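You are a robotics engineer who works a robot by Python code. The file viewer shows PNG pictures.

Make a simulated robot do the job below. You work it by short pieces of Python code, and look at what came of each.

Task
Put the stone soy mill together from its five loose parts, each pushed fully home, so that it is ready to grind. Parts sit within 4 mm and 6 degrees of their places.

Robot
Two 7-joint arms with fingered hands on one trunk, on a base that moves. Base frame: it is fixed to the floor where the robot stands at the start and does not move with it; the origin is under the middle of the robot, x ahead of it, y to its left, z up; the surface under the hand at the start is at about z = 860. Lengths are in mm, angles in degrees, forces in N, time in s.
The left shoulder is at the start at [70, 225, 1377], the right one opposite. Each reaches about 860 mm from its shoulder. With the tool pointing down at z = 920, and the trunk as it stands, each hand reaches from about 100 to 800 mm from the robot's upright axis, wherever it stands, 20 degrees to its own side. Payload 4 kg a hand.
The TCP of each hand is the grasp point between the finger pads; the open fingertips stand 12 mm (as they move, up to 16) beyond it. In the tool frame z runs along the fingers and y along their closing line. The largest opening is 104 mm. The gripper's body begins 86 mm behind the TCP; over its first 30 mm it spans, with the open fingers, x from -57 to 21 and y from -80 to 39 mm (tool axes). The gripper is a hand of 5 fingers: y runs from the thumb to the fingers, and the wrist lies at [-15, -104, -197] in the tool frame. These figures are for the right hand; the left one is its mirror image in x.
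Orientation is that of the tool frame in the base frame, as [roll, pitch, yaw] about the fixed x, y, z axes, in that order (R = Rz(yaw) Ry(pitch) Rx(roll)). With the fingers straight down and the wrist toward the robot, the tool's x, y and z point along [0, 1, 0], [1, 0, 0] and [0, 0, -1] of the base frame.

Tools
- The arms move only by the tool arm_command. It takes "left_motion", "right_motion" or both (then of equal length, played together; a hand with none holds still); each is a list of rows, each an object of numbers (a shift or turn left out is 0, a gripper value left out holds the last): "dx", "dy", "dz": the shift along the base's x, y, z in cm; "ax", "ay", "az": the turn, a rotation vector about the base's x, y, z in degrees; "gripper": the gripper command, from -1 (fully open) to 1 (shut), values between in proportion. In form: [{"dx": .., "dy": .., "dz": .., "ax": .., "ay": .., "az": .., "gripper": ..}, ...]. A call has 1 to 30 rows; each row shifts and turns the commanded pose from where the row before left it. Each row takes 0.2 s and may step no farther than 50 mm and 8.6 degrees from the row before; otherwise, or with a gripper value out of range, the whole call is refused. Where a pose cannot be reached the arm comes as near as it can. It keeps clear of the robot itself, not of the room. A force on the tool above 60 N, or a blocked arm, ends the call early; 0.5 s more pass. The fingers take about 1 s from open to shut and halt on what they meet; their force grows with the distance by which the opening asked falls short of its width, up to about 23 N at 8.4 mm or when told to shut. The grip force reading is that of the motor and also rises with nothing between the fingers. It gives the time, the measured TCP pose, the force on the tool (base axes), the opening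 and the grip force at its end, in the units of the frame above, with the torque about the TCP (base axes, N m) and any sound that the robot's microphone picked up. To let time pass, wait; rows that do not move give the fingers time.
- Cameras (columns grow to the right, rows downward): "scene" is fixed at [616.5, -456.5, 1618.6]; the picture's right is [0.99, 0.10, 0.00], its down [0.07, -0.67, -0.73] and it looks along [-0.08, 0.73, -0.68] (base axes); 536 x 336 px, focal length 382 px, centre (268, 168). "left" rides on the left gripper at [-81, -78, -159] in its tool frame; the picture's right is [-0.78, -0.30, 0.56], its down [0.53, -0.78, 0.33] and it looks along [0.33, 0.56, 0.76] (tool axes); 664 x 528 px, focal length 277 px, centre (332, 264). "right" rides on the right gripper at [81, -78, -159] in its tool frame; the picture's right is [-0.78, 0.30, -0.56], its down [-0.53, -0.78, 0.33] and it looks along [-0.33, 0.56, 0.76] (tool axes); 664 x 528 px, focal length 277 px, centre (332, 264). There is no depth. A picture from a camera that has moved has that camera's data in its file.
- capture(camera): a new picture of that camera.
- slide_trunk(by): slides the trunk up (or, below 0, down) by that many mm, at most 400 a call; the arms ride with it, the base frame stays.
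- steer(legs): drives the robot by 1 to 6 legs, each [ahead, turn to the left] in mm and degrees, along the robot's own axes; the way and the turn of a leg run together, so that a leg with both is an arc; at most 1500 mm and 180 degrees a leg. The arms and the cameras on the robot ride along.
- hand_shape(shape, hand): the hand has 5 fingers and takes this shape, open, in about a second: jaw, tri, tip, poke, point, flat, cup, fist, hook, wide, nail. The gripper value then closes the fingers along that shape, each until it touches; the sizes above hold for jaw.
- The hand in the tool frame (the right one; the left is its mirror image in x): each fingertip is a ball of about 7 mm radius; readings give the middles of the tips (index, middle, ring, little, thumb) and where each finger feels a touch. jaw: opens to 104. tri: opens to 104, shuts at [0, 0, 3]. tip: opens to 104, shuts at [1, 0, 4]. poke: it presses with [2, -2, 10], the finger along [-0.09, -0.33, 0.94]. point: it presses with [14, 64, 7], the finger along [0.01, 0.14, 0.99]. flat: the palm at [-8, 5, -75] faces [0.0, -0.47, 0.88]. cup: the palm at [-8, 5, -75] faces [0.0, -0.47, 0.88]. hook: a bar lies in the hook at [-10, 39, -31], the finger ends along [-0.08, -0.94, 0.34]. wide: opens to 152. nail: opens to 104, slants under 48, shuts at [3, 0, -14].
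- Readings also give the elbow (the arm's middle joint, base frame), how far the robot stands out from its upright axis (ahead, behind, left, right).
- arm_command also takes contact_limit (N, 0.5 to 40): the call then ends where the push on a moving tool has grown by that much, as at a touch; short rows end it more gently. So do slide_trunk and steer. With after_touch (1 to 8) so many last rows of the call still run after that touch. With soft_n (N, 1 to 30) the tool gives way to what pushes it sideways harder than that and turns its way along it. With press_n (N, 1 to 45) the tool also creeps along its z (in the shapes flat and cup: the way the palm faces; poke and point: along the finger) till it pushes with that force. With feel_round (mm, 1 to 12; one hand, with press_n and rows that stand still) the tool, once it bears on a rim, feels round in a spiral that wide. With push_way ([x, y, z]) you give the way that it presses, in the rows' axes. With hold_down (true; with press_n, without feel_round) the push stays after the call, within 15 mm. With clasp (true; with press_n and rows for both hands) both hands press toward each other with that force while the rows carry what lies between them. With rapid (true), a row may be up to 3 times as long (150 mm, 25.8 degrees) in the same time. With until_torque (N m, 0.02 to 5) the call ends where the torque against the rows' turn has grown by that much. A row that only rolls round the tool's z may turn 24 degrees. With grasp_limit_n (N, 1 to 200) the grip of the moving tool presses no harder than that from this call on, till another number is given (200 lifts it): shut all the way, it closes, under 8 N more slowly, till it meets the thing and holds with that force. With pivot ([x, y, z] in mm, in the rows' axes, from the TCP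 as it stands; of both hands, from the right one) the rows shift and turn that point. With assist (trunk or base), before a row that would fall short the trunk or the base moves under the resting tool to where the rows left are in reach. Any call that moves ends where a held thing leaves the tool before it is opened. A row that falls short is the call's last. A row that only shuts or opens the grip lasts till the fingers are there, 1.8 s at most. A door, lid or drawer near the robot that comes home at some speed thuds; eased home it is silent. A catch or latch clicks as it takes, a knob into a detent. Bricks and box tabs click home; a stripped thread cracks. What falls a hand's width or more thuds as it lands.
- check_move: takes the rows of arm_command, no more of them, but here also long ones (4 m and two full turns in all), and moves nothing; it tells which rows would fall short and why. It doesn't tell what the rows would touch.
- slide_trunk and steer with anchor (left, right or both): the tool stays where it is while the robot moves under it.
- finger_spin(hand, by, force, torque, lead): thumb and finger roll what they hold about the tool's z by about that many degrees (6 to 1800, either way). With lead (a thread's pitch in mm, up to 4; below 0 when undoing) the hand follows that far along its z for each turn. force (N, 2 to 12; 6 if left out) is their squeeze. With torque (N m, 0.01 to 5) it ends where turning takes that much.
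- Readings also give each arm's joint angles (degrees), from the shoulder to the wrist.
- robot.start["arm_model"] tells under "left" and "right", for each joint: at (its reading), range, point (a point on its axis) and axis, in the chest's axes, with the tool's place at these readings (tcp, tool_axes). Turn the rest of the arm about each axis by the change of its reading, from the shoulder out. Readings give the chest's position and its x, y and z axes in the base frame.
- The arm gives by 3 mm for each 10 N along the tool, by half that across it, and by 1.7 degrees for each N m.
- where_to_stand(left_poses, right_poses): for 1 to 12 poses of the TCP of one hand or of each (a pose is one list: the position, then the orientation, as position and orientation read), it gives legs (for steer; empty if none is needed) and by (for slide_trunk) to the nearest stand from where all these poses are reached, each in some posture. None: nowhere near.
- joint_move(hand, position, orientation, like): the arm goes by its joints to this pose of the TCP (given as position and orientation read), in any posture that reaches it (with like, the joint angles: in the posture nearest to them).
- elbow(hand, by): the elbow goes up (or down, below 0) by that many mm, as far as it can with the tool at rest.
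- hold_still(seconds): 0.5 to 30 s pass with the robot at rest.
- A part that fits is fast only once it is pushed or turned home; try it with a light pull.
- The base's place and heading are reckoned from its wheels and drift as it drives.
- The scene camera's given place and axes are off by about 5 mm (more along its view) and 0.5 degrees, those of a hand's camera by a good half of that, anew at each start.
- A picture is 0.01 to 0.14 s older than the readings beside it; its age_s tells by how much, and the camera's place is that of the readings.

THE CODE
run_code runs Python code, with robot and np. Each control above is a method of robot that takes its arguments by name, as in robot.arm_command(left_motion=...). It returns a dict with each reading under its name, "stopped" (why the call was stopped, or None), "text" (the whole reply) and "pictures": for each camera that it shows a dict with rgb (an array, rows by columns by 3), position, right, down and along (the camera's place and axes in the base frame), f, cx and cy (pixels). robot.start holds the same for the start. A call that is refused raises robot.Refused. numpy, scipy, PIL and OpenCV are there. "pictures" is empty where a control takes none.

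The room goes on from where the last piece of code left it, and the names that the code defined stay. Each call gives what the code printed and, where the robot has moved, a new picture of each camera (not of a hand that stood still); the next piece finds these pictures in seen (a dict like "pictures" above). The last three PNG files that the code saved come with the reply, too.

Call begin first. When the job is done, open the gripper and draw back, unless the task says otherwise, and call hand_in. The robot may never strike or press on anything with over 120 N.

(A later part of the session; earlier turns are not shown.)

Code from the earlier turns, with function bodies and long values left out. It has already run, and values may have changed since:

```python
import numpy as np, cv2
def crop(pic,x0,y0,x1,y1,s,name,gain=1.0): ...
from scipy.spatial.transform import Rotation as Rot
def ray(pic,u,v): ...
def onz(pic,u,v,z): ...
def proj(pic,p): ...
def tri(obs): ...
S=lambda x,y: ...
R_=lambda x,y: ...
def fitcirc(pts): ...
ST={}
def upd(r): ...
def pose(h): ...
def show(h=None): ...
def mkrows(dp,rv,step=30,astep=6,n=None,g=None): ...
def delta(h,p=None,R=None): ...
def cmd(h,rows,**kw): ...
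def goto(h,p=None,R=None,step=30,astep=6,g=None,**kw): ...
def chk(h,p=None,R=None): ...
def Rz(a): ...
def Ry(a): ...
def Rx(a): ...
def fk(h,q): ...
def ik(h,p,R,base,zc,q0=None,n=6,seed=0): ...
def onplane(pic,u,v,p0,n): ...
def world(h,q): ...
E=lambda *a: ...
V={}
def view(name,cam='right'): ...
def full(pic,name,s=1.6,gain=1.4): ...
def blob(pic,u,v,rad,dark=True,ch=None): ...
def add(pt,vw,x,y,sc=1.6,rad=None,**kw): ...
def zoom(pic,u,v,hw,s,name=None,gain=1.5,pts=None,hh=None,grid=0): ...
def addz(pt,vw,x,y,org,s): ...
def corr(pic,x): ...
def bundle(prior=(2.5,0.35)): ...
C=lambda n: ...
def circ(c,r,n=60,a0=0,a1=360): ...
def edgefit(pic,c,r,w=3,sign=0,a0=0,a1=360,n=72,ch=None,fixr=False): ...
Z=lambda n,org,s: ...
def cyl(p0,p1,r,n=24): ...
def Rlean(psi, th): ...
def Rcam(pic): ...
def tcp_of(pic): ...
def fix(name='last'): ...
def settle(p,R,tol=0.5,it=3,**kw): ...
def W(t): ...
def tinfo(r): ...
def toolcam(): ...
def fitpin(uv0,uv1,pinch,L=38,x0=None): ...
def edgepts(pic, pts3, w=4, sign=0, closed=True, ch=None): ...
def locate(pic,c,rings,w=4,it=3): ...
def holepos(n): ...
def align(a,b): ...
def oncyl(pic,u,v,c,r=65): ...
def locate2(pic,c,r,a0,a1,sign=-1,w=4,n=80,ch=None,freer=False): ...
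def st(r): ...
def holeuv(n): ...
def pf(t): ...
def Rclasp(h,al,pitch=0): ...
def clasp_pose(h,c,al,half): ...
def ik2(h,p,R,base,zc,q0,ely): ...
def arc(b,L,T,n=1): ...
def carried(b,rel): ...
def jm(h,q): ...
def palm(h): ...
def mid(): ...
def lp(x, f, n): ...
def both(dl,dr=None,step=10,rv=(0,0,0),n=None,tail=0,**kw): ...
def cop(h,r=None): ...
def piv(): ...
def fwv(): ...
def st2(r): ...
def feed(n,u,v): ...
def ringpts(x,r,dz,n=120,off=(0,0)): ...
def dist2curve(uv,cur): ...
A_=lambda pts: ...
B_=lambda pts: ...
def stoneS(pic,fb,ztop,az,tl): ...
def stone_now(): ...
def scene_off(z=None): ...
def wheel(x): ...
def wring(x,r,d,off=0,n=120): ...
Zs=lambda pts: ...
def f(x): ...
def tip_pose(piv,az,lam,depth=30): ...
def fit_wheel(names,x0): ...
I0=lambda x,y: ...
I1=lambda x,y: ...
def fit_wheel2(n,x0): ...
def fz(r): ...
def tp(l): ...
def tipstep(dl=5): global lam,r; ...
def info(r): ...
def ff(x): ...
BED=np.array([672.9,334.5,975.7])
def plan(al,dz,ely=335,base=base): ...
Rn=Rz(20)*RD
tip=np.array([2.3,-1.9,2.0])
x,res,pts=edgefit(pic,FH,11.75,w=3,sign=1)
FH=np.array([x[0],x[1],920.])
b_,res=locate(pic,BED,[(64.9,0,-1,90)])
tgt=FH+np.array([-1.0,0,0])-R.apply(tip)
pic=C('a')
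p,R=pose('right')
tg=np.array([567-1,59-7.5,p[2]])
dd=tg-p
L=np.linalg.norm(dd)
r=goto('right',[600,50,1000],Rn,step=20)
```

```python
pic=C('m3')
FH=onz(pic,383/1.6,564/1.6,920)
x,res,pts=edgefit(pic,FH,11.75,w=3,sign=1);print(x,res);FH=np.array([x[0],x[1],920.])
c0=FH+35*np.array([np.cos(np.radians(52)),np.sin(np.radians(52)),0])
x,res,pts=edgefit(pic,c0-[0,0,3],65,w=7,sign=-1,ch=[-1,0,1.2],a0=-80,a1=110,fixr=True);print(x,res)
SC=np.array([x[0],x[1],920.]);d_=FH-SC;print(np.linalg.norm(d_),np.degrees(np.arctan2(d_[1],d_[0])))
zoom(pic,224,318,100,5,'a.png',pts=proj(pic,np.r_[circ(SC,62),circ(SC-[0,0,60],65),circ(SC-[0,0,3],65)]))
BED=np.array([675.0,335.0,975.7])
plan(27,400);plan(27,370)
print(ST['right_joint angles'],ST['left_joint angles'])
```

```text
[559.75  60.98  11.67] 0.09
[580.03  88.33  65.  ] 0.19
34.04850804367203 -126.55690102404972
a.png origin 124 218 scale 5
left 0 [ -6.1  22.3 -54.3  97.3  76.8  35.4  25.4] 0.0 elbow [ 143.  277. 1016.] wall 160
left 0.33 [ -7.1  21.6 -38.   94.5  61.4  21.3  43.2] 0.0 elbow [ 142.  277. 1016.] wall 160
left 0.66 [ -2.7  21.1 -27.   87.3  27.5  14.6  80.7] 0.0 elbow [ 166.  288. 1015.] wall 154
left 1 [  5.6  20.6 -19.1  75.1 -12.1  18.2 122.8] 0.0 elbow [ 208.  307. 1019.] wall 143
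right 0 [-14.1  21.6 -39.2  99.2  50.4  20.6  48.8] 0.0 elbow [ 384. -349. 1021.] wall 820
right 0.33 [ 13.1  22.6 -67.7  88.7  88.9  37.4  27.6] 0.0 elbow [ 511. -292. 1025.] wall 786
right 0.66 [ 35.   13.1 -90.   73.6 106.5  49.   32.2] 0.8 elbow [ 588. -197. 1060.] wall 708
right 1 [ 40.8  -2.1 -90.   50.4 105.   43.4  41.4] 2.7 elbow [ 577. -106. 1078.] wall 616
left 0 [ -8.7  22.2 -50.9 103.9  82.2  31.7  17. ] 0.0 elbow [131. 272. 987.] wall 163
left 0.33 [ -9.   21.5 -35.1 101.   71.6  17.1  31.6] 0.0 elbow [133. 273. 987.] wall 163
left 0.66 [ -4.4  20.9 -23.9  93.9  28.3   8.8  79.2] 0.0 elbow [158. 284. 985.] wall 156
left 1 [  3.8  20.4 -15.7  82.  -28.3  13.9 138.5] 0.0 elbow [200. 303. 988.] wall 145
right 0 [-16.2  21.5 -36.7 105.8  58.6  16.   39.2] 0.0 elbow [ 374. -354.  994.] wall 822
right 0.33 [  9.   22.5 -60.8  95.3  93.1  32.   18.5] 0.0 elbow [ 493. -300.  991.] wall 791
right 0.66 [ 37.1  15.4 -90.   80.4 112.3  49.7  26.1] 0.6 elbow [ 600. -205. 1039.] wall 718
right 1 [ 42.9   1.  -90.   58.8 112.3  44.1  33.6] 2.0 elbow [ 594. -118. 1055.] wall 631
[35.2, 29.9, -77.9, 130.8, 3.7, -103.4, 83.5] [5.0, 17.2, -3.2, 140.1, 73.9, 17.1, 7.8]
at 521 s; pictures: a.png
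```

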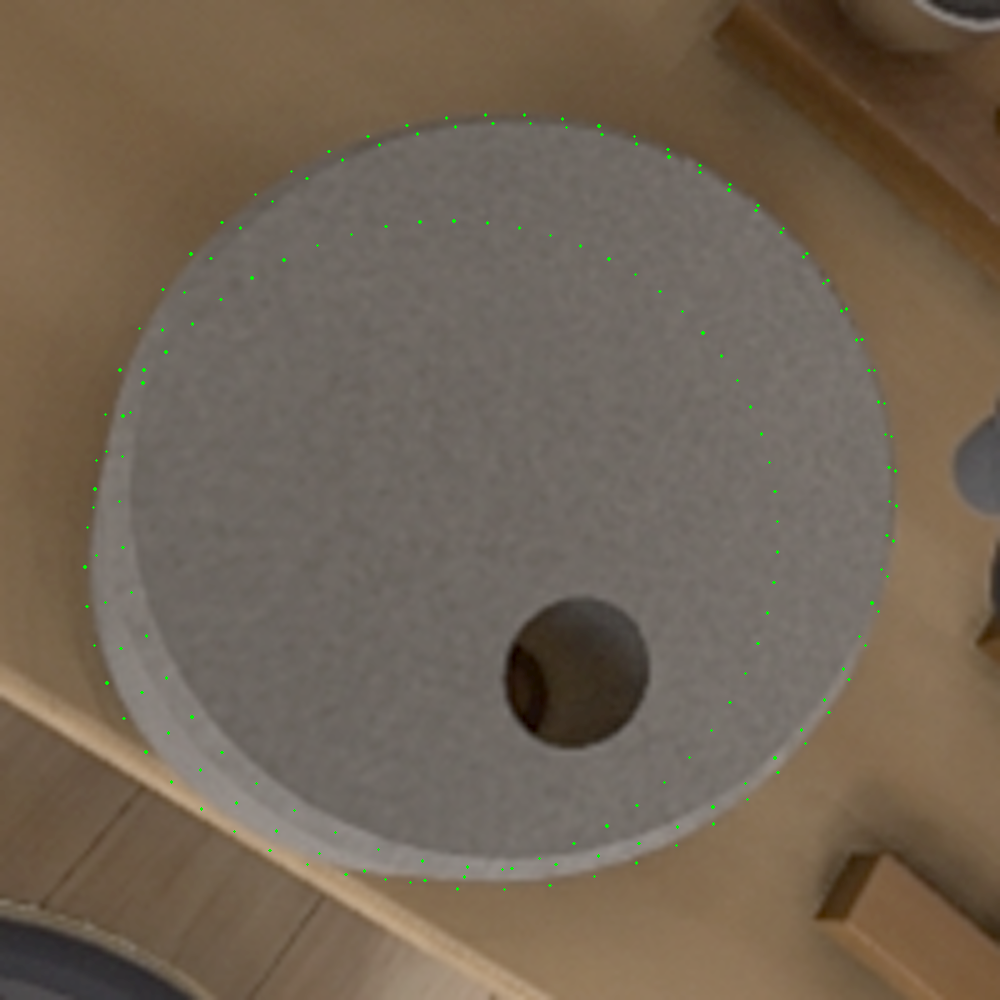

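```python
SC=np.array([580.6,88.5,920.])
r=upd(robot.slide_trunk(by=68));print(r['chest position'],r['trunk travel left (down, up)'],r['right_position'])
r=upd(robot.hand_shape(shape='cup',hand='right'))
r=cmd('right',[{'gripper':0.5}]*3);print(r['right_fingertips'])
AL=28;fw=np.array([np.cos(np.radians(AL)),np.sin(np.radians(AL)),0]);lat=np.array([-fw[1],fw[0],0])
Q={}
base=ST['robot x, y, heading'];zc=ST['chest position'][2]
for h in ['left','right']:
    c=SC+11*fw;c[2]=1075
    p,R=clasp_pose(h,c,AL,95)
    q,err,pts=ik2(h,p,R,base,zc,[5,19,-42,94,90,17,18],335);Q[h]=q;print(h,q,err,pts)
    q0=np.array(ST[h+'_joint angles'])
    for t in np.linspace(0,1,6):
        t_,Rm,pts=world(h,q0*(1-t)+q*t);print('   ',t_.round(),'elbow',pts[3].round(),'wrist',pts[5].round())
```

```text
[237.6, -46.5, 1439.5] [-935.0, 5.0] [598.1, 49.8, 1066.0]
[[15.3, 72.4, -5.6], [-10.8, 79.4, 0.9], [-33.9, 71.8, -5.5], [-58.6, 54.9, -19.7], [52.7, 40.7, -34.9]]
left [-16.1  21.7 -40.8 107.3  74.7  24.6  22.3] 0.0 [[-2.0, 335.0, -303.0], [216.0, 125.0, -372.0]]
    [ 534.  313. 1551.] elbow [ 214.  296. 1128.] wrist [ 424.  303. 1357.]
    [ 592.  301. 1473.] elbow [ 192.  288. 1126.] wrist [ 446.  288. 1304.]
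    [ 632.  275. 1382.] elbow [ 169.  280. 1125.] wrist [ 455.  263. 1245.]
    [ 650.  237. 1282.] elbow [ 146.  273. 1127.] wrist [ 449.  232. 1183.]
    [ 642.  188. 1180.] elbow [ 123.  265. 1131.] wrist [ 426.  195. 1123.]
    [ 607.  132. 1083.] elbow [ 100.  258. 1136.] wrist [ 385.  155. 1068.]
right [-20.4  21.1 -27.6 107.8  26.5  10.6  71.9] 0.0 [[-22.0, -335.0, -298.0], [235.0, -178.0, -372.0]]
    [ 600.   50. 1068.] elbow [ 615. -285. 1200.] wrist [ 5.080e+02 -1.000e+00  1.265e+03]
    [ 559.  114. 1050.] elbow [ 570. -296. 1169.] wrist [ 522.    2. 1240.]
    [ 540.  161. 1057.] elbow [ 521. -310. 1147.] wrist [ 534.   -6. 1206.]
    [ 551.  178. 1074.] elbow [ 468. -326. 1134.] wrist [ 543.  -27. 1164.]
    [ 588.  155. 1085.] elbow [ 412. -344. 1132.] wrist [ 542.  -62. 1117.]
    [ 632.   85. 1083.] elbow [ 357. -362. 1142.] wrist [ 527. -112. 1068.]
at 525 s; pictures: scene, right, left
```

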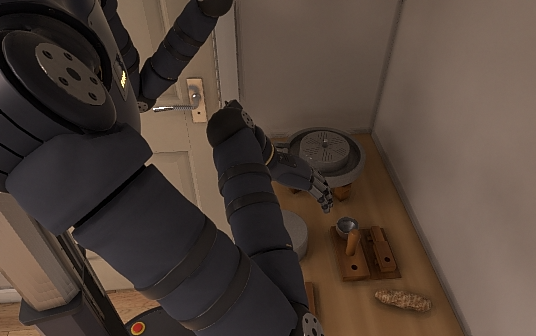

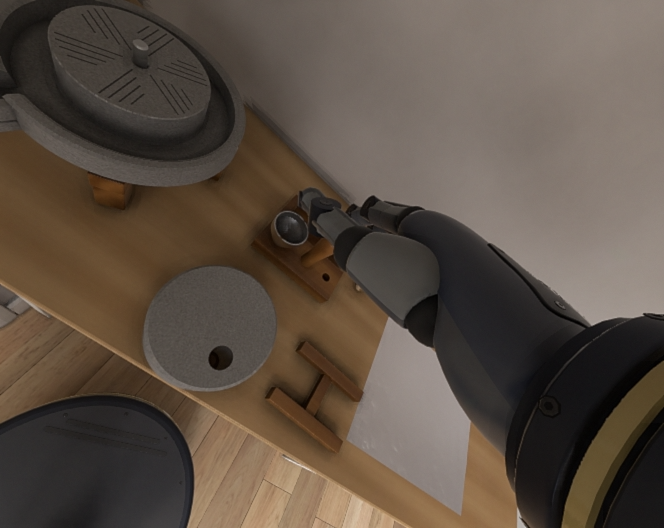

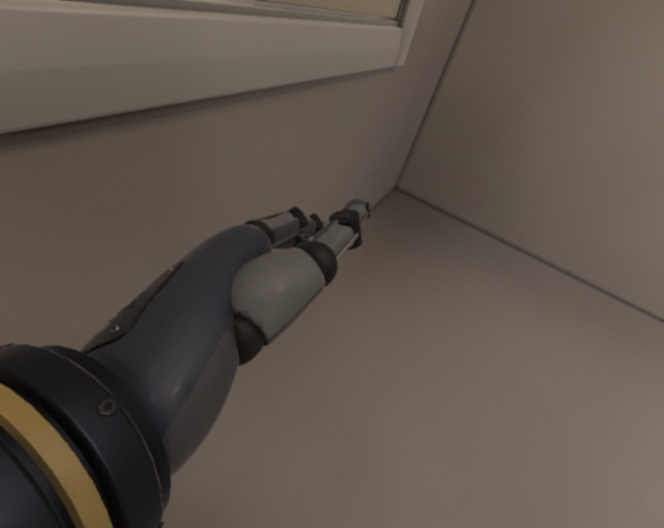

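```python
for h in ['right','left']:
    c=SC+11*fw;c[2]=1075
    p,R=clasp_pose(h,c,AL,80)
    q,err,pts=ik2(h,p,R,base,zc,[5,19,-42,94,90,17,18],335);print(q)
    r=jm(h,q)
st2(r)
def gob(c,half,al=None,step=10,tail=0,**kw):
    al=AL if al is None else al
    rows={};n=1;D={}
    for h in ['left','right']:
        p,R=clasp_pose(h,c,al,half);D[h]=delta(h,p,R)
        n=max(n,int(np.ceil(np.linalg.norm(D[h][0])/step)),int(np.ceil(np.linalg.norm(D[h][1])/4)))
    return upd(robot.arm_command(left_motion=mkrows(*D['left'],n=n)+[{}]*tail,right_motion=mkrows(*D['right'],n=n)+[{}]*tail,**kw))
def jinfo(r): 
    e=np.array(r['left_elbow']);print('  L',r['left_joint angles'],e,'wall',round(406.7-(-0.182*e[0]+0.983*e[1])),'R',r['right_joint angles'],r['right_elbow'],'chest',r['chest position'][2])
r=gob(c,62,tail=1);st2(r);jinfo(r)
```

```text
[-18.7  21.2 -31.2 107.4  42.2  11.7  55.8]
right None [-18.7, 21.2, -31.1, 107.2, 41.7, 11.9, 56.5] [362.2, -358.4, 1139.7] [495.0, 270.0, 387.0, 408.0]
[-13.   21.9 -45.3 106.3  79.4  28.1  18.2]
left None [-13.8, 21.2, -44.2, 106.1, 77.4, 27.0, 19.4] [114.3, 257.0, 1132.5] [496.0, 270.0, 405.0, 408.0]
530.0 mid [ 591.2   95.1 1074.2] gap 160.3 FL [0.0, 0.1, 0.5] FR [-0.7, 0.4, -0.4] TL [-0.01, 0.0, 0.0] TR [0.01, 0.01, -0.01] None None None
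530.7 mid [ 590.8   92.8 1076.7] gap 123.0 FL [0.4, -0.4, 0.7] FR [1.3, -0.7, 0.3] TL [-0.01, 0.01, -0.02] TR [-0.02, 0.02, 0.02] None None None
  L [-14.2, 17.3, -44.0, 105.2, 78.5, 26.3, 15.3] [ 116.3  237.1 1129. ] wall 195 R [-19.3, 17.8, -31.2, 107.2, 40.6, 10.2, 54.2] [350.1, -342.5, 1136.3] chest 1439.9
at 531 s; pictures: scene, right, left
```

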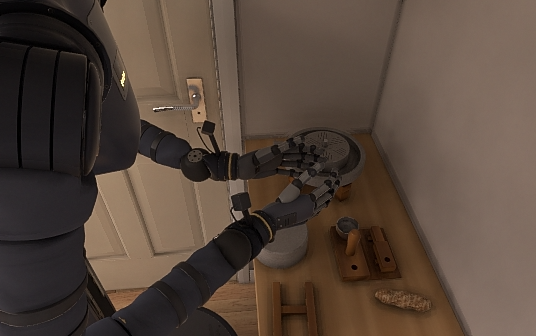

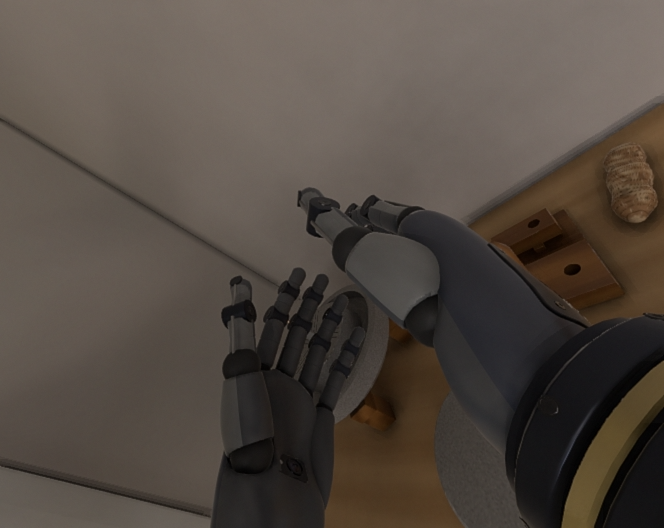

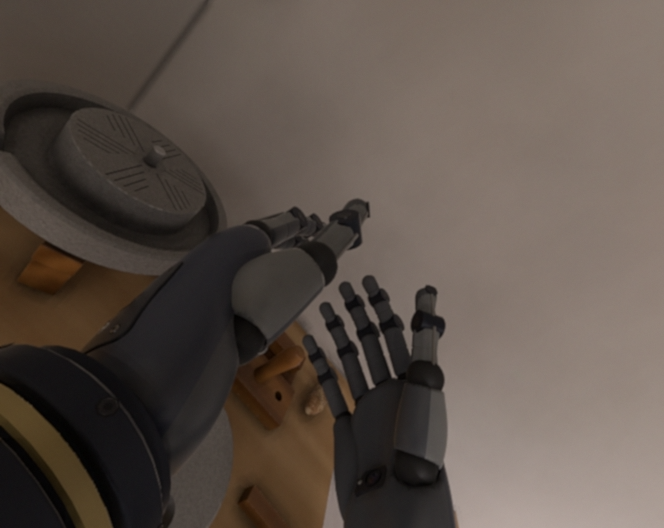

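```python
DV=BED-SC;DV[2]=0
for i in range(6):
    r=both(DV/6,step=8);st2(r);jinfo(r)
    e=np.array(r['left_elbow'])
    if 406.7-(-0.182*e[0]+0.983*e[1])<125 or r['stopped']: break
print(r['text'])
```

```text
532.4 mid [ 606.8  134.4 1076.6] gap 122.9 FL [-1.0, 0.3, 0.0] FR [0.6, 1.5, -0.6] TL [0.01, 0.04, -0.04] TR [-0.04, 0.03, 0.0] None None None
  L [-11.3, 20.3, -40.5, 104.6, 81.0, 23.1, 18.1] [ 125.4  261.1 1127.8] wall 173 R [-14.3, 11.5, -31.3, 102.4, 39.8, 7.1, 52.3] [360.0, -299.7, 1121.8] chest 1439.9
534.1 mid [ 621.1  175.  1076.6] gap 124.1 FL [1.2, 0.3, 0.7] FR [0.2, 0.0, -0.4] TL [0.02, 0.01, 0.01] TR [0.01, 0.0, -0.03] None None None
  L [-7.0, 24.3, -39.4, 102.7, 83.5, 22.0, 22.1] [ 137.3  293.6 1134.2] wall 143 R [-9.4, 5.4, -31.4, 96.6, 38.9, 5.2, 50.7] [371.2, -258.0, 1111.8] chest 1439.8
535.9 mid [ 636.7  215.9 1076.4] gap 124.2 FL [0.2, -0.3, -0.1] FR [-0.1, 0.1, -0.4] TL [-0.01, 0.02, 0.0] TR [0.01, 0.01, 0.0] None None None
  L [-3.0, 27.3, -38.1, 99.8, 83.0, 20.1, 28.1] [ 152.8  315.5 1137.5] wall 124 R [-4.2, 0.2, -31.6, 89.8, 38.2, 4.9, 49.7] [383.1, -217.7, 1111.9] chest 1439.8
time_s: 535.9
left_position: [667.8, 225.2, 1085.0]
left_orientation: [-156.1, 89.6, 170.2]
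left_contact_force: [0.2, -0.3, -0.1]
left_ft_torque: [-0.01, 0.02, 0.0]
left_finger_gap: 16.0
left_finger_force: 0.0
left_shape: cup
left_fingertips: [[-15.2, 71.9, -4.3], [8.7, 79.9, 2.0], [34.8, 72.8, -5.1], [58.3, 54.4, -20.1], [-53.9, 40.2, -35.6]]
left_joint angles: [-3.0, 27.3, -38.1, 99.8, 83.0, 20.1, 28.1]
left_elbow: [152.8, 315.5, 1137.5]
right_position: [660.6, 235.8, 1083.1]
right_orientation: [167.2, -89.8, 102.6]
right_contact_force: [-0.1, 0.1, -0.4]
right_ft_torque: [0.01, 0.01, 0.0]
right_finger_gap: 14.7
right_finger_force: 0.1
right_shape: cup
right_fingertips: [[15.4, 72.7, -5.5], [-10.3, 81.0, 0.6], [-35.0, 72.0, -5.1], [-58.6, 54.9, -19.7], [54.2, 41.0, -35.2]]
right_joint angles: [-4.2, 0.2, -31.6, 89.8, 38.2, 4.9, 49.7]
right_elbow: [383.1, -217.7, 1111.9]
left joints allow a turn about the tool's z of: [260.0, 0.0]
right joints allow a turn about the tool's z of: [10.0, -250.0]
trunk travel left (down, up): [-935.0, 5.0]
robot x, y, heading: [237.8, -47.7, 24.4]
stands out: [585.0, 270.0, 444.0, 308.0]
chest position: [237.7, -46.4, 1439.8]
chest axes: [[0.9116, 0.4112, 0.0], [-0.4112, 0.9116, 0.0], [0.0, 0.0001, 1.0]]
at 536 s; pictures: scene, right, left
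```

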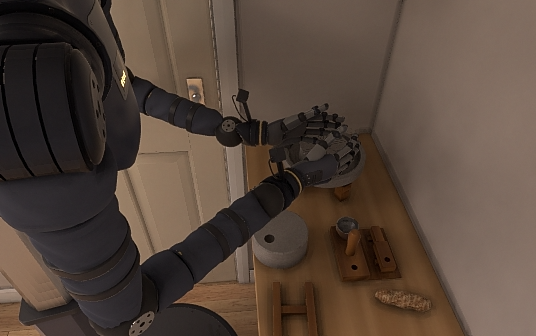

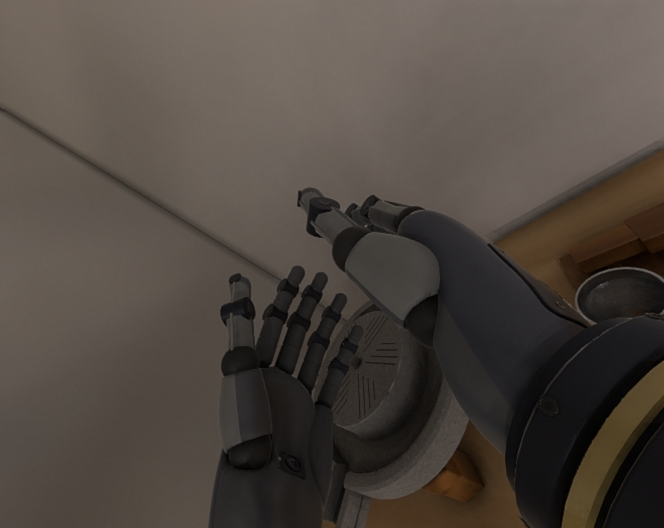

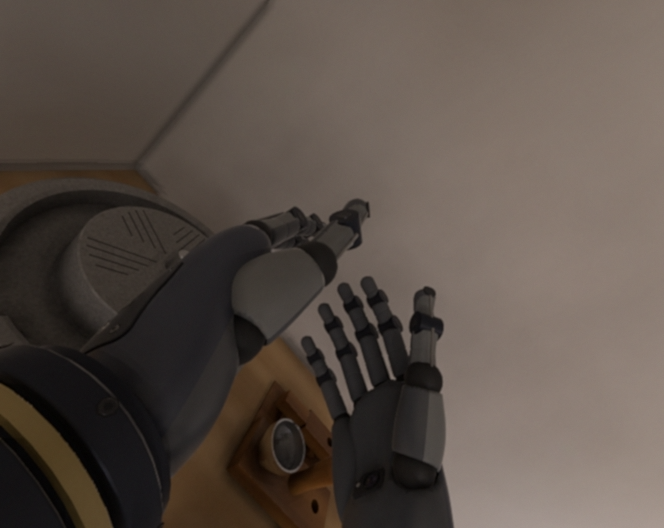

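```python
k=0
for i in range(6):
    r=both(DV/12,step=8);st2(r);jinfo(r);k+=1
    e=np.array(r['left_elbow'])
    if 406.7-(-0.182*e[0]+0.983*e[1])<92 or r['stopped']: break
print(k,r['text'])
```

```text
537.1 mid [ 644.2  235.1 1076.2] gap 123.0 FL [-0.8, 0.3, 0.3] FR [-0.5, -0.8, 1.4] TL [-0.02, -0.01, 0.0] TR [0.0, 0.0, 0.0] None None None
  L [-0.6, 29.2, -38.1, 98.0, 81.8, 19.6, 32.4] [ 159.   332.5 1146. ] wall 109 R [-1.3, -2.3, -31.7, 85.9, 38.0, 5.1, 49.3] [393.1, -198.3, 1111.5] chest 1439.8
538.2 mid [ 652.3  256.  1076.7] gap 126.0 FL [0.7, -0.1, -1.0] FR [0.4, 0.2, -0.2] TL [0.02, 0.01, 0.0] TR [0.01, 0.0, 0.03] None None None
  L [2.0, 31.2, -38.6, 95.9, 80.3, 19.4, 37.2] [ 166.6  345.5 1152.9] wall 97 R [2.3, -3.6, -33.3, 81.8, 49.0, 6.5, 39.3] [406.7, -183.0, 1112.9] chest 1441.4
539.3 mid [ 660.8  277.3 1076. ] gap 123.3 FL [0.5, 0.4, -0.1] FR [-0.3, 0.4, 0.5] TL [0.02, 0.01, 0.01] TR [0.01, -0.04, 0.0] None None None
  L [4.9, 33.1, -39.8, 93.4, 78.3, 19.6, 42.5] [ 177.1  356.8 1158.2] wall 88 R [6.2, -4.9, -35.3, 77.2, 55.9, 8.5, 33.9] [423.6, -167.8, 1117.4] chest 1441.8
3 time_s: 539.3
left_position: [691.7, 286.0, 1083.7]
left_orientation: [-148.8, 89.7, 177.5]
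left_contact_force: [0.5, 0.4, -0.1]
left_ft_torque: [0.02, 0.01, 0.01]
left_finger_gap: 16.0
left_finger_force: 0.0
left_shape: cup
left_fingertips: [[-15.2, 71.9, -4.3], [8.7, 79.9, 2.0], [34.8, 72.8, -5.1], [58.3, 54.4, -20.1], [-53.9, 40.2, -35.6]]
left_joint angles: [4.9, 33.1, -39.8, 93.4, 78.3, 19.6, 42.5]
left_elbow: [177.1, 356.8, 1158.2]
right_position: [684.8, 297.8, 1083.8]
right_orientation: [167.2, -89.8, 102.6]
right_contact_force: [-0.3, 0.4, 0.5]
right_ft_torque: [0.01, -0.04, 0.0]
right_finger_gap: 14.7
right_finger_force: 0.0
right_shape: cup
right_fingertips: [[15.4, 72.7, -5.5], [-9.2, 81.2, 0.6], [-35.0, 72.0, -5.1], [-58.6, 54.9, -19.7], [54.2, 41.0, -35.2]]
right_joint angles: [6.2, -4.9, -35.3, 77.2, 55.9, 8.5, 33.9]
right_elbow: [423.6, -167.8, 1117.4]
left joints allow a turn about the tool's z of: [270.0, 0.0]
right joints allow a turn about the tool's z of: [0.0, -90.0]
trunk travel left (down, up): [-935.0, 5.0]
robot x, y, heading: [237.8, -47.7, 24.4]
stands out: [632.0, 270.0, 475.0, 308.0]
chest position: [238.8, -46.9, 1441.8]
chest axes: [[0.9116, 0.4112, -0.0004], [-0.4112, 0.9116, 0.0], [0.0004, 0.0002, 1.0]]
at 539 s; pictures: scene, right, left
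```

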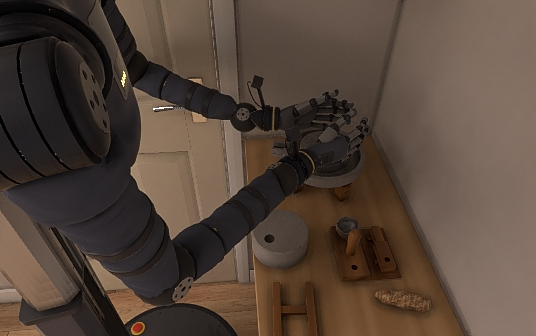

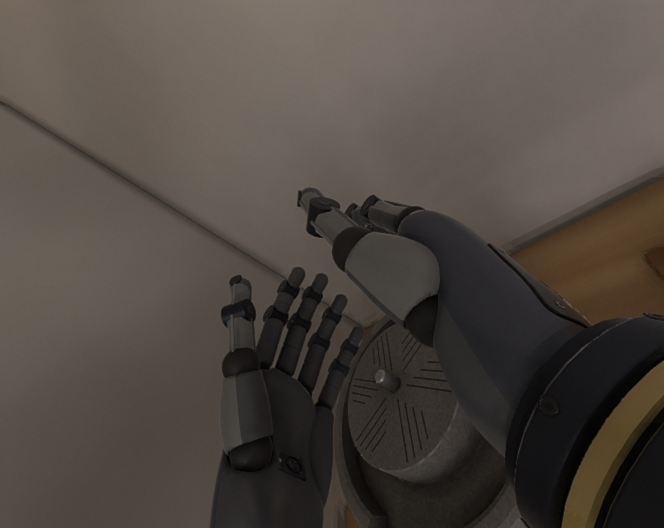

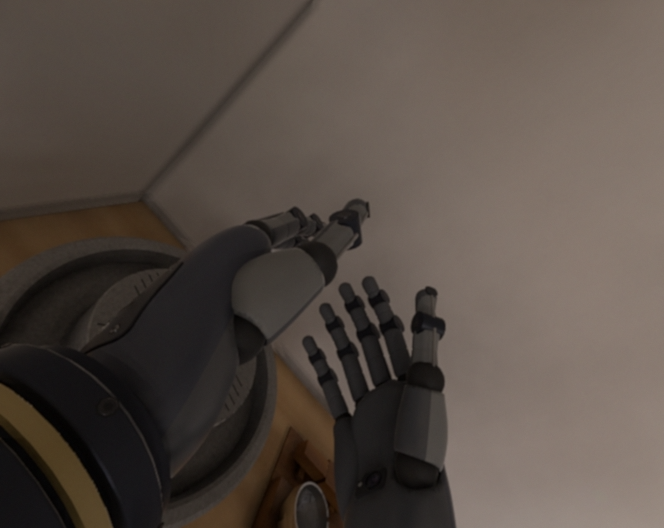

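```python
Rb=Rz(base[2])
def simpath(h,q,dps,w=np.ones(7),n=12):
    q=np.array(q,float);out=[]
    for dp in dps:
        t0,R0,_=fk(h,q);dpc=Rb.inv().apply(dp)
        for k in range(1,n+1):
            tg=t0+dpc*k/n
            for it in range(3):
                def f(q_):
                    t,Rm,_=fk(h,q_);return np.r_[t-tg,3*np.degrees(Rot.from_matrix(Rm@R0.T).as_rotvec())]
                f0=f(q);J=np.array([(f(q+np.eye(7)[i]*0.01)-f0)/0.01 for i in range(7)]).T
                q=q-w*(np.linalg.pinv(J*w)@f0)
        e=Rb.apply(fk(h,q)[2][3])+[base[0],base[1],0]
        out.append((q.round(),round(406.7-(-0.182*e[0]+0.983*e[1]))))
    return out
for o in simpath('left',[-14.2,17.3,-44,105.2,78.5,26.3,15.3],[DV/4]*4):print(o)
for o in simpath('right',[-19.3,17.8,-31.2,107.2,40.6,10.2,54.2],[DV/4]*4):print(o)
c=SC+11*fw;c[2]=1075
for h,els in [('left',[300,270,240]),('right',[370,410,450])]:
    for ely in els:
        p,R=clasp_pose(h,c,AL,62)
        q,err,pts=ik2(h,p,R,base,1440,[5,19,-42,94,90,17,18],ely);print(h,ely,q,err,pts)
        for o in simpath(h,q,[DV/4]*4):print('    ',o)
```

```text
(array([ -9.,  22., -40., 104.,  82.,  22.,  20.]), 162)
(array([ -3.,  27., -38., 100.,  82.,  20.,  29.]), 126)
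(array([  5.,  33., -40.,  93.,  78.,  20.,  43.]), 89)
(array([ 15.,  38., -46.,  84.,  72.,  22.,  60.]), 55)
(array([-12.,   8., -31., 100.,  39.,   6.,  52.]), 747)
(array([ -4.,  -0., -32.,  90.,  38.,   5.,  50.]), 689)
(array([  5.,  -7., -32.,  77.,  38.,   6.,  49.]), 637)
(array([ 16., -13., -33.,  60.,  38.,  12.,  51.]), 589)
left 300 [-16.1  15.4 -40.9 104.9  73.2  22.8  18.9] 0.0 [[-5.0, 300.0, -313.0], [218.0, 92.0, -372.0]]
     (array([-11.,  20., -37., 103.,  77.,  19.,  24.]), 173)
     (array([ -4.,  26., -35.,  99.,  77.,  18.,  33.]), 133)
     (array([  5.,  32., -39.,  93.,  74.,  19.,  46.]), 91)
     (array([ 15.,  38., -46.,  84.,  68.,  22.,  63.]), 55)
left 270 [-20.5   9.8 -34.  104.9  59.3  16.   28. ] 0.0 [[-29.0, 270.0, -312.0], [218.0, 92.0, -372.0]]
     (array([-15.,  15., -30., 103.,  63.,  13.,  33.]), 206)
     (array([ -7.,  21., -29.,  99.,  65.,  12.,  40.]), 160)
     (array([  2.,  29., -33.,  93.,  66.,  15.,  51.]), 108)
     (array([ 13.,  36., -42.,  84.,  63.,  19.,  66.]), 64)
left 240 [-23.8   4.3 -28.2 104.9  34.8  10.9  48.1] 0.0 [[-47.0, 240.0, -309.0], [218.0, 92.0, -372.0]]
     (array([-17.,  10., -25., 103.,  39.,   8.,  53.]), 234)
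     (array([-10.,  17., -24.,  99.,  43.,   8.,  59.]), 186)
     (array([ -1.,  25., -27.,  93.,  46.,  10.,  66.]), 133)
     (array([ 10.,  32., -34.,  83.,  48.,  15.,  76.]), 84)
right 370 [ -9.7  28.5 -46.1 106.7  75.7  23.2  28.3] 0.0 [[34.0, -370.0, -295.0], [233.0, -145.0, -372.0]]
     (array([ -4.,  18., -44.,  99.,  80.,  18.,  21.]), 786)
     (array([  3.,   9., -44.,  89.,  81.,  16.,  18.]), 726)
     (array([ 12.,   1., -46.,  76.,  80.,  17.,  21.]), 672)
     (array([ 24.,  -6., -51.,  59.,  75.,  21.,  31.]), 617)
right 410 [  6.1  37.2 -67.6 106.7  90.6  39.8  24.5] 0.0 [[106.0, -410.0, -272.0], [233.0, -145.0, -372.0]]
     (array([ 12.,  28., -66.,  99.,  96.,  36.,  20.]), 816)
     (array([ 17.,  18., -66.,  89.,  99.,  33.,  18.]), 758)
     (array([ 24.,   9., -66.,  76.,  98.,  32.,  20.]), 697)
     (array([ 31.,  -1., -67.,  59.,  93.,  31.,  29.]), 630)
right 450 [ 23.7  40.1 -90.  106.8  99.6  54.5  26.3] 0.3 [[177.0, -422.0, -243.0], [233.0, -145.0, -372.0]]
     (array([ 28.,  31., -88.,  99., 105.,  51.,  24.]), 815)
     (array([ 32.,  22., -86.,  89., 109.,  48.,  23.]), 761)
     (array([ 36.,  12., -85.,  76., 110.,  44.,  25.]), 701)
     (array([ 40.,   1., -84.,  59., 108.,  40.,  32.]), 634)
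at 539 s; pictures: none, as the robot has not moved
```

```python
for al in [28,35,40]:
    f_=np.array([np.cos(np.radians(al)),np.sin(np.radians(al)),0])
    c=SC+11*f_;c[2]=1075
    for h,els in [('left',[260,240,220]),('right',[410])]:
        for ely in els:
            p,R=clasp_pose(h,c,al,62)
            q,err,pts=ik2(h,p,R,base,1440,[5,19,-42,94,90,17,18],ely);print(al,h,ely,q,err,pts)
            o=simpath(h,q,[DV/4]*4,n=6);print('      ',o[1],o[3])
```

```text
28 left 260 [-21.7   7.9 -32.  104.9  52.7  14.   33. ] 0.0 [[-36.0, 260.0, -311.0], [218.0, 92.0, -372.0]]
       (array([ -8.,  20., -27.,  99.,  59.,  10.,  44.]), 169) (array([ 12.,  35., -40.,  84.,  60.,  18.,  68.]), 69)
28 left 240 [-23.8   4.3 -28.2 104.9  34.8  10.9  48.1] 0.0 [[-47.0, 240.0, -309.0], [218.0, 92.0, -372.0]]
       (array([-10.,  17., -24.,  99.,  43.,   8.,  59.]), 186) (array([ 10.,  32., -34.,  83.,  48.,  15.,  76.]), 84)
28 left 220 [-25.7   0.6 -24.8 104.9   8.9   9.2  71.3] 0.0 [[-57.0, 220.0, -305.0], [218.0, 92.0, -372.0]]
       (array([-11.,  14., -21.,  99.,  17.,   6.,  82.]), 202) (array([  7.,  28., -27.,  84.,  24.,  12.,  94.]), 106)
28 right 410 [  6.1  37.2 -67.6 106.7  90.6  39.8  24.5] 0.0 [[106.0, -410.0, -272.0], [233.0, -145.0, -372.0]]
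       (array([ 17.,  18., -66.,  89.,  99.,  33.,  18.]), 758) (array([ 31.,  -1., -67.,  59.,  93.,  31.,  29.]), 630)
35 left 260 [-21.3   8.2 -36.4 104.3  66.7  24.3  18.5] 0.0 [[-34.0, 260.0, -312.0], [206.0, 73.0, -372.0]]
       (array([-11.,  16., -26., 100.,  75.,  15.,  25.]), 192) (array([  7.,  30., -32.,  86.,  72.,  17.,  48.]), 100)
35 left 240 [-23.8   4.5 -32.4 104.3  58.   20.1  24.3] 0.0 [[-48.0, 240.0, -309.0], [206.0, 73.0, -372.0]]
       (array([-12.,  12., -22., 100.,  65.,  11.,  32.]), 213) (array([  5.,  28., -29.,  86.,  67.,  15.,  51.]), 110)
35 left 220 [-26.    0.8 -28.7 104.3  46.4  16.5  33.1] 0.0 [[-59.0, 220.0, -304.0], [206.0, 73.0, -372.0]]
       (array([-13.,   9., -19., 100.,  54.,   8.,  41.]), 229) (array([  4.,  25., -25.,  86.,  59.,  12.,  57.]), 123)
35 right 410 [  2.9  37.  -60.2 105.8  80.1  28.   33.9] 0.0 [[94.0, -410.0, -273.0], [250.0, -160.0, -372.0]]
       (array([ 14.,  18., -58.,  88.,  87.,  20.,  26.]), 758) (array([ 32.,  -1., -65.,  58.,  79.,  23.,  42.]), 634)
40 left 260 [-20.3   8.3 -39.9 103.6  71.6  32.3  13.6] 0.0 [[-30.0, 260.0, -313.0], [199.0, 58.0, -372.0]]
       (array([-11.,  15., -28., 101.,  82.,  22.,  17.]), 198) (array([  4.,  25., -27.,  88.,  80.,  17.,  35.]), 124)
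40 left 240 [-23.2   4.6 -35.6 103.6  64.8  27.8  17.3] 0.0 [[-45.0, 240.0, -310.0], [199.0, 58.0, -372.0]]
       (array([-13.,  10., -23., 101.,  74.,  16.,  21.]), 225) (array([  2.,  23., -23.,  88.,  75.,  14.,  38.]), 138)
40 left 220 [-25.6   1.  -31.7 103.6  56.7  23.7  22.5] 0.0 [[-58.0, 220.0, -305.0], [199.0, 58.0, -372.0]]
       (array([-15.,   7., -19., 101.,  65.,  12.,  27.]), 247) (array([  1.,  20., -20.,  88.,  69.,  12.,  41.]), 151)
40 right 410 [  2.3  36.9 -56.8 104.7  68.6  21.5  45.5] 0.0 [[92.0, -410.0, -273.0], [263.0, -170.0, -372.0]]
       (array([ 14.,  17., -55.,  87.,  72.,  13.,  41.]), 757) (array([ 34.,   0., -66.,  56.,  67.,  20.,  56.]), 636)
at 539 s; pictures: none, as the robot has not moved
```

```python
r=both(-DV*0.75,step=15);st2(r);jinfo(r)
AL=36;fw=np.array([np.cos(np.radians(AL)),np.sin(np.radians(AL)),0]);lat=np.array([-fw[1],fw[0],0])
c=SC+11*fw;c[2]=1075
r=gob(c,75,tail=0);st2(r);jinfo(r)
zc=ST['chest position'][2]
for h,ely in [('right',420),('left',240)]:
    p,R=clasp_pose(h,c,AL,75)
    q,err,pts=ik2(h,p,R,base,zc,[5,19,-42,94,90,17,18],ely);print(q)
    r=jm(h,q)
r=gob(c,62,tail=1);st2(r);jinfo(r)
for i in range(6):
    r=both(DV/6,step=8);st2(r);jinfo(r)
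    e=np.array(r['left_elbow'])
    if 406.7-(-0.182*e[0]+0.983*e[1])<110 or r['stopped']: break
print(i)
```

```text
542.6 mid [ 589.4   92.2 1075.8] gap 123.2 FL [0.2, -0.2, -0.2] FR [-0.1, -0.2, 0.2] TL [-0.03, -0.01, -0.01] TR [0.02, 0.01, 0.04] None None None
  L [-14.0, 17.5, -44.5, 105.2, 78.8, 26.7, 15.1] [ 115.2  241.4 1126.5] wall 190 R [-16.1, 22.8, -37.0, 107.4, 62.1, 15.2, 36.3] [378.3, -357.4, 1137.6] chest 1441.9
543.7 mid [ 588.9   94.9 1074.5] gap 148.7 FL [-0.2, 0.3, -1.1] FR [-0.5, -0.2, 0.7] TL [-0.01, -0.03, -0.01] TR [0.02, -0.02, 0.02] None None None
  L [-17.3, 15.4, -43.2, 105.4, 76.9, 33.0, 14.4] [ 104.2  222.6 1129.4] wall 207 R [-6.1, 33.5, -46.4, 105.7, 60.1, 17.6, 49.4] [447.8, -387.3, 1156.2] chest 1440.5
[  3.6  39.2 -60.1 105.6  77.2  27.4  38.7]
right None [2.4, 38.6, -58.3, 105.7, 76.0, 26.4, 39.3] [493.4, -388.4, 1173.1] [499.0, 270.0, 371.0, 495.0]
[-25.6   4.4 -30.2 105.4  54.3  19.4  27.8]
left None [-25.3, 4.5, -30.5, 105.4, 55.1, 19.5, 27.3] [85.0, 150.5, 1135.6] [500.0, 270.0, 308.0, 495.0]
546.7 mid [ 590.5   93.8 1074.1] gap 123.8 FL [-0.2, -0.7, -0.4] FR [-0.2, -0.1, -0.2] TL [-0.01, 0.0, 0.0] TR [0.0, 0.01, 0.01] None None None
  L [-25.0, 2.5, -31.4, 104.0, 54.2, 20.4, 25.9] [  96.8  140.1 1132.5] wall 287 R [1.9, 36.8, -58.4, 105.4, 76.1, 25.7, 37.4] [486.3, -383.6, 1167.6] chest 1439.9
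548.5 mid [ 604.2  135.5 1074.9] gap 124.2 FL [0.7, 0.1, 0.7] FR [0.2, -0.7, -0.1] TL [-0.02, 0.0, 0.0] TR [0.01, -0.03, 0.0] None None None
  L [-21.7, 4.6, -26.8, 104.0, 57.0, 16.2, 27.8] [ 106.9  160.3 1127.6] wall 269 R [4.9, 29.9, -56.6, 100.8, 79.1, 21.6, 33.4] [490.0, -343.9, 1149.9] chest 1439.9
550.2 mid [ 620.6  176.5 1074.4] gap 123.6 FL [0.9, 0.6, 0.7] FR [0.4, -0.1, 0.4] TL [0.0, 0.02, 0.04] TR [0.01, 0.0, 0.04] None None None
  L [-18.0, 6.7, -23.2, 102.8, 59.2, 12.9, 29.8] [ 118.7  181.3 1122.9] wall 250 R [8.4, 23.1, -55.7, 94.7, 80.7, 18.7, 30.8] [495.5, -304.9, 1134.6] chest 1439.3
551.8 mid [ 636.3  216.7 1075.1] gap 126.7 FL [-0.3, -0.4, -0.3] FR [-0.8, -0.3, -0.2] TL [0.0, -0.04, 0.02] TR [-0.01, 0.02, 0.01] None None None
  L [-13.6, 9.9, -20.7, 100.5, 61.3, 10.7, 33.0] [ 135.9  209.8 1118.8] wall 225 R [12.8, 17.3, -55.7, 87.9, 81.1, 17.2, 30.5] [503.1, -262.7, 1129.7] chest 1439.8
553.5 mid [ 651.2  258.  1074. ] gap 123.9 FL [-0.3, 0.2, -0.5] FR [-0.7, 0.6, 0.3] TL [-0.01, -0.01, 0.05] TR [0.01, 0.02, 0.0] None None None
  L [-8.8, 14.2, -20.0, 97.2, 63.0, 10.3, 37.1] [ 152.7  239.3 1118.3] wall 199 R [17.8, 11.2, -56.6, 79.7, 79.9, 16.9, 32.4] [515.9, -221.8, 1130.9] chest 1440.4
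555.2 mid [ 668.1  298.  1074.6] gap 125.4 FL [0.4, 0.1, -1.0] FR [-0.3, 0.2, 0.0] TL [-0.03, -0.03, 0.0] TR [-0.04, 0.0, 0.0] None None None
  L [-3.1, 19.1, -21.2, 92.6, 64.3, 10.9, 42.5] [ 168.5  277.6 1126.8] wall 164 R [24.0, 5.7, -59.1, 69.9, 77.3, 18.2, 37.9] [532.7, -177.5, 1144.2] chest 1440.4
556.9 mid [ 682.5  339.2 1074.2] gap 124.8 FL [-0.4, 0.6, 0.0] FR [-1.0, -0.7, 1.2] TL [0.0, -0.02, -0.01] TR [-0.04, -0.01, 0.0] None None None
  L [3.3, 24.9, -25.0, 87.0, 64.6, 13.2, 50.1] [ 186.   319.2 1138.2] wall 127 R [30.9, -0.3, -62.9, 58.1, 73.9, 20.7, 45.9] [548.2, -135.7, 1162.1] chest 1440.4
5
at 557 s; pictures: scene, right, left
```

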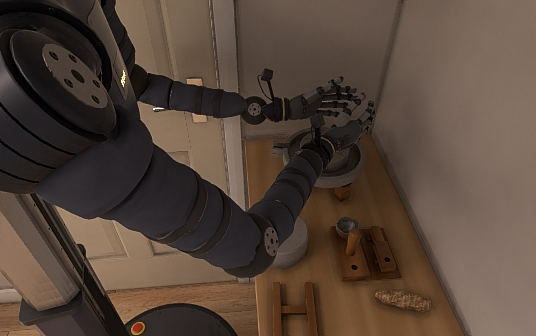

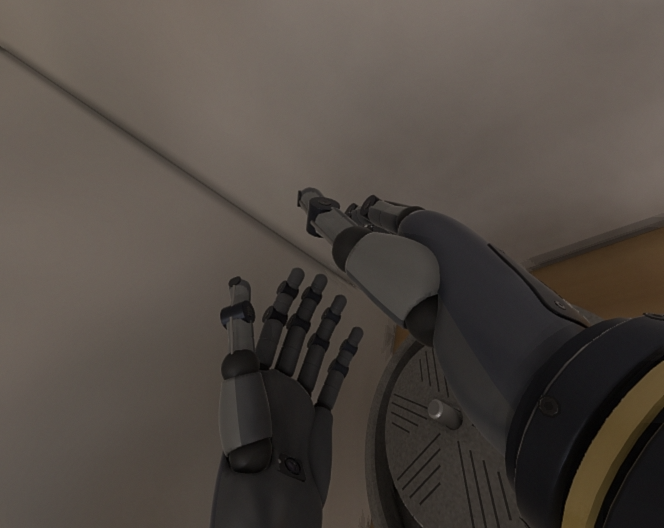

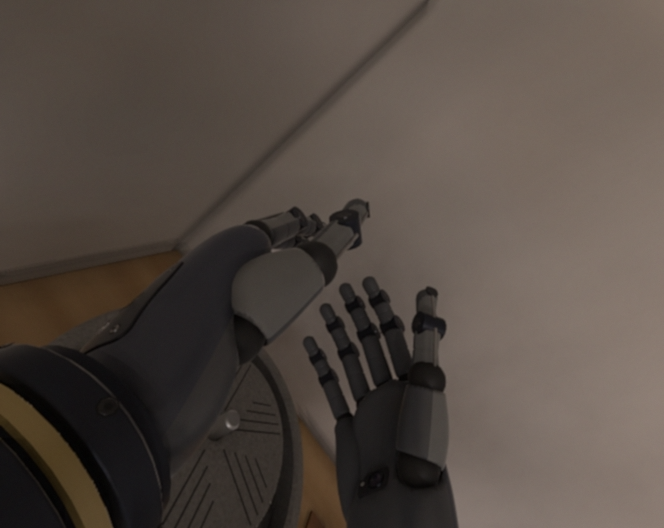

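```python
view('rr');view('ll','left');st2(ST)
pr=C('rr');pl=V['ll']
zoom(pr,440,412,40,10,'a.png',pts=proj(pr,cyl(BED,BED+[0,0,20],7)))
zoom(pl,228,422,40,10,'b.png',pts=proj(pl,cyl(BED,BED+[0,0,20],7)))
print('R',onz(pr,436,409,996),'L',onz(pl,232,419,996))
r=both(-DV,step=12);st2(r);jinfo(r)
c=SC+11*fw;c[2]=1075
r=gob(c,76,tail=1);st2(r);jinfo(r)
```

```text
556.9 mid [ 682.5  339.2 1074.2] gap 124.8 FL [0.06, 0.25, -0.07] FR [-0.14, 0.09, 0.04] TL [0.0, -0.02, -0.01] TR [-0.04, -0.01, 0.0] None [[2.2, -7.6, 1.9], None, None, None, None] None
a.png origin 400 372 scale 10
b.png origin 188 382 scale 10
R [676.45965001 338.90477857 996.        ] L [676.94409735 330.97615473 996.        ]
561.8 mid [ 587.5   93.5 1073.2] gap 125.6 FL [0.4, 0.1, -0.1] FR [-0.2, -0.4, 0.3] TL [-0.01, -0.01, -0.01] TR [0.0, -0.03, -0.03] None None None
  L [-25.6, 2.2, -31.0, 104.1, 52.6, 20.2, 27.2] [  91.7  136.4 1137. ] wall 289 R [0.9, 36.6, -57.5, 105.7, 75.6, 25.1, 37.3] [484.0, -383.1, 1164.3] chest 1439.7
562.7 mid [ 590.2   94.4 1076.7] gap 152.0 FL [0.5, 0.7, -0.7] FR [0.4, 0.5, 0.2] TL [0.03, 0.01, 0.01] TR [0.01, 0.03, 0.03] None None None
  L [-26.2, 3.6, -29.5, 106.0, 53.7, 18.3, 27.7] [  84.2  143.7 1136.3] wall 281 R [1.7, 38.7, -57.4, 106.0, 75.0, 25.4, 39.9] [492.6, -389.5, 1170.4] chest 1439.7
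at 563 s; pictures: scene, right, left, a.png, b.png
```

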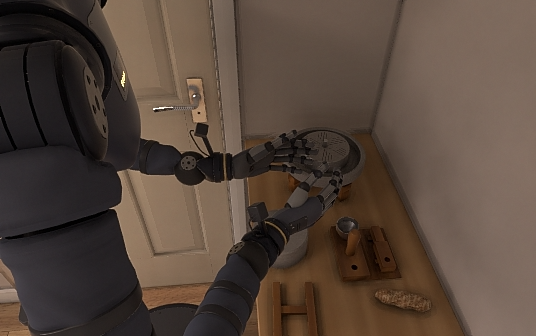

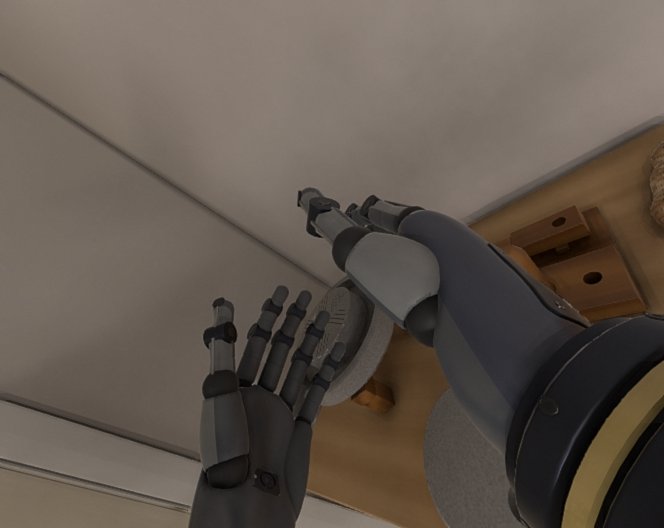

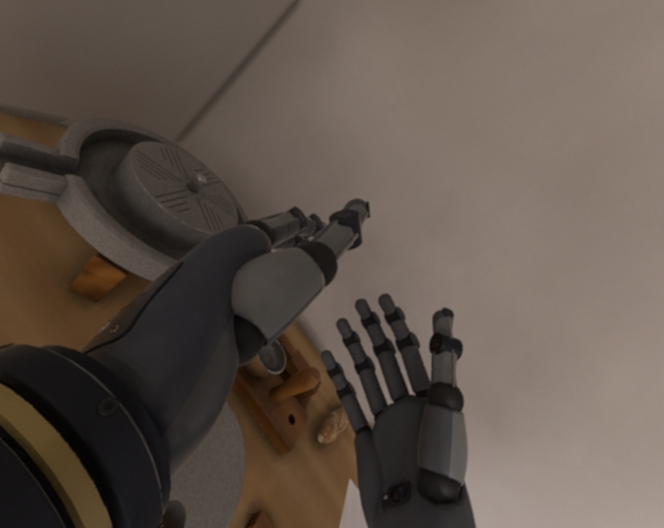

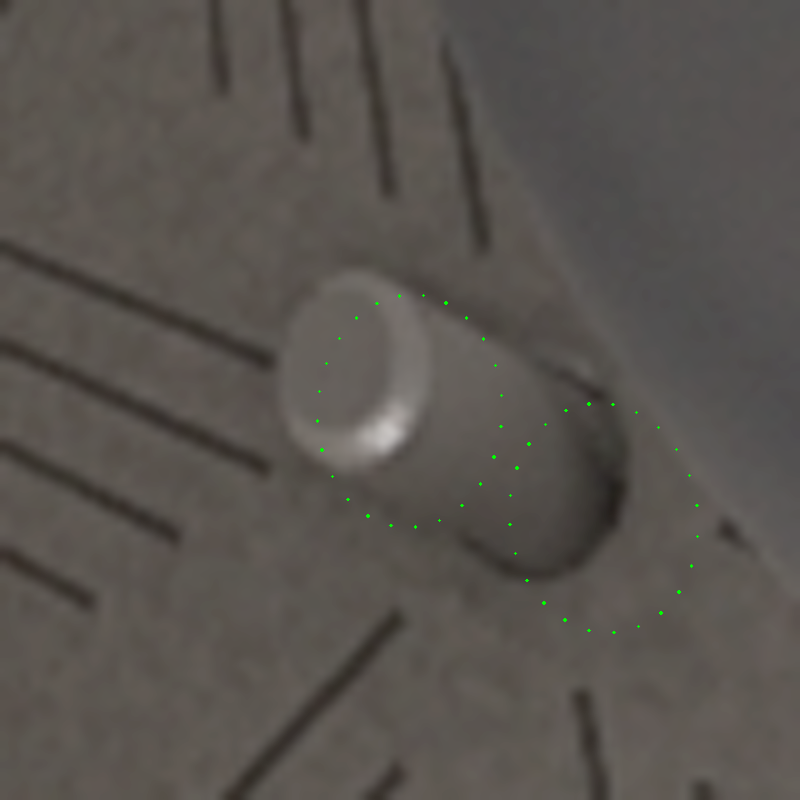

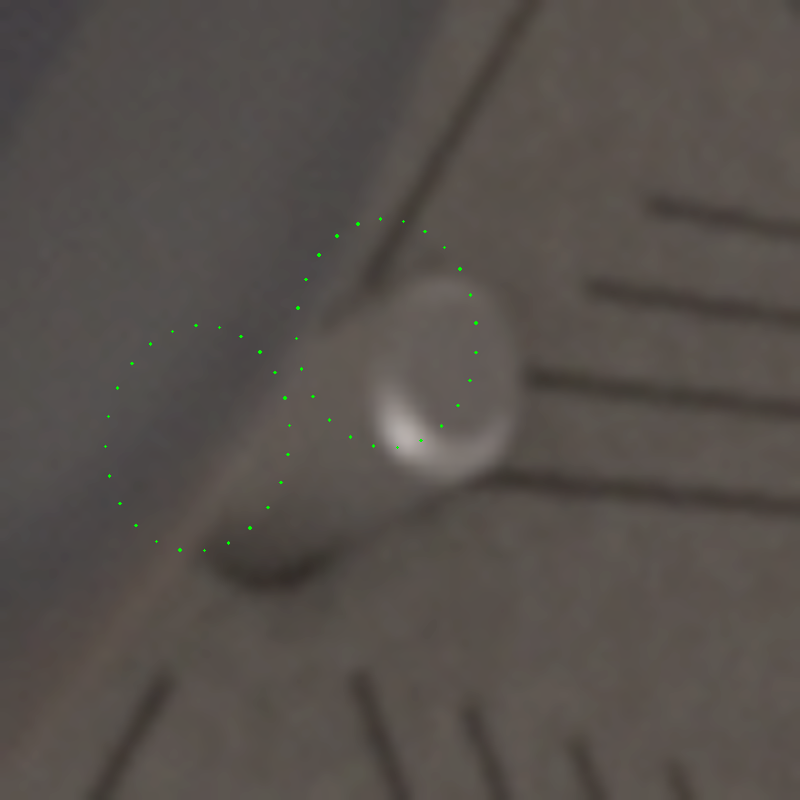

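```python
r=upd(robot.slide_trunk(by=-90));st2(r)
view('r1');view('l1','left')
pts=np.r_[circ(SC,62),circ(SC-[0,0,60],65)]
zoom(C('r1'),332,264,332,1.5,'a.png',hh=264,pts=proj(C('r1'),pts));zoom(V['l1'],332,264,332,1.5,'b.png',hh=264,pts=proj(V['l1'],pts))
```

```text
564.3 mid [590.4  94.1 986.8] gap 151.4 FL [-0.2, 0.2, -1.0] FR [0.5, -0.9, 0.2] TL [0.01, -0.01, 0.01] TR [0.0, 0.03, 0.03] None None None
a.png origin 0 0 scale 1.5
b.png origin 0 0 scale 1.5
at 564 s; pictures: scene, right, left, a.png, b.png
```

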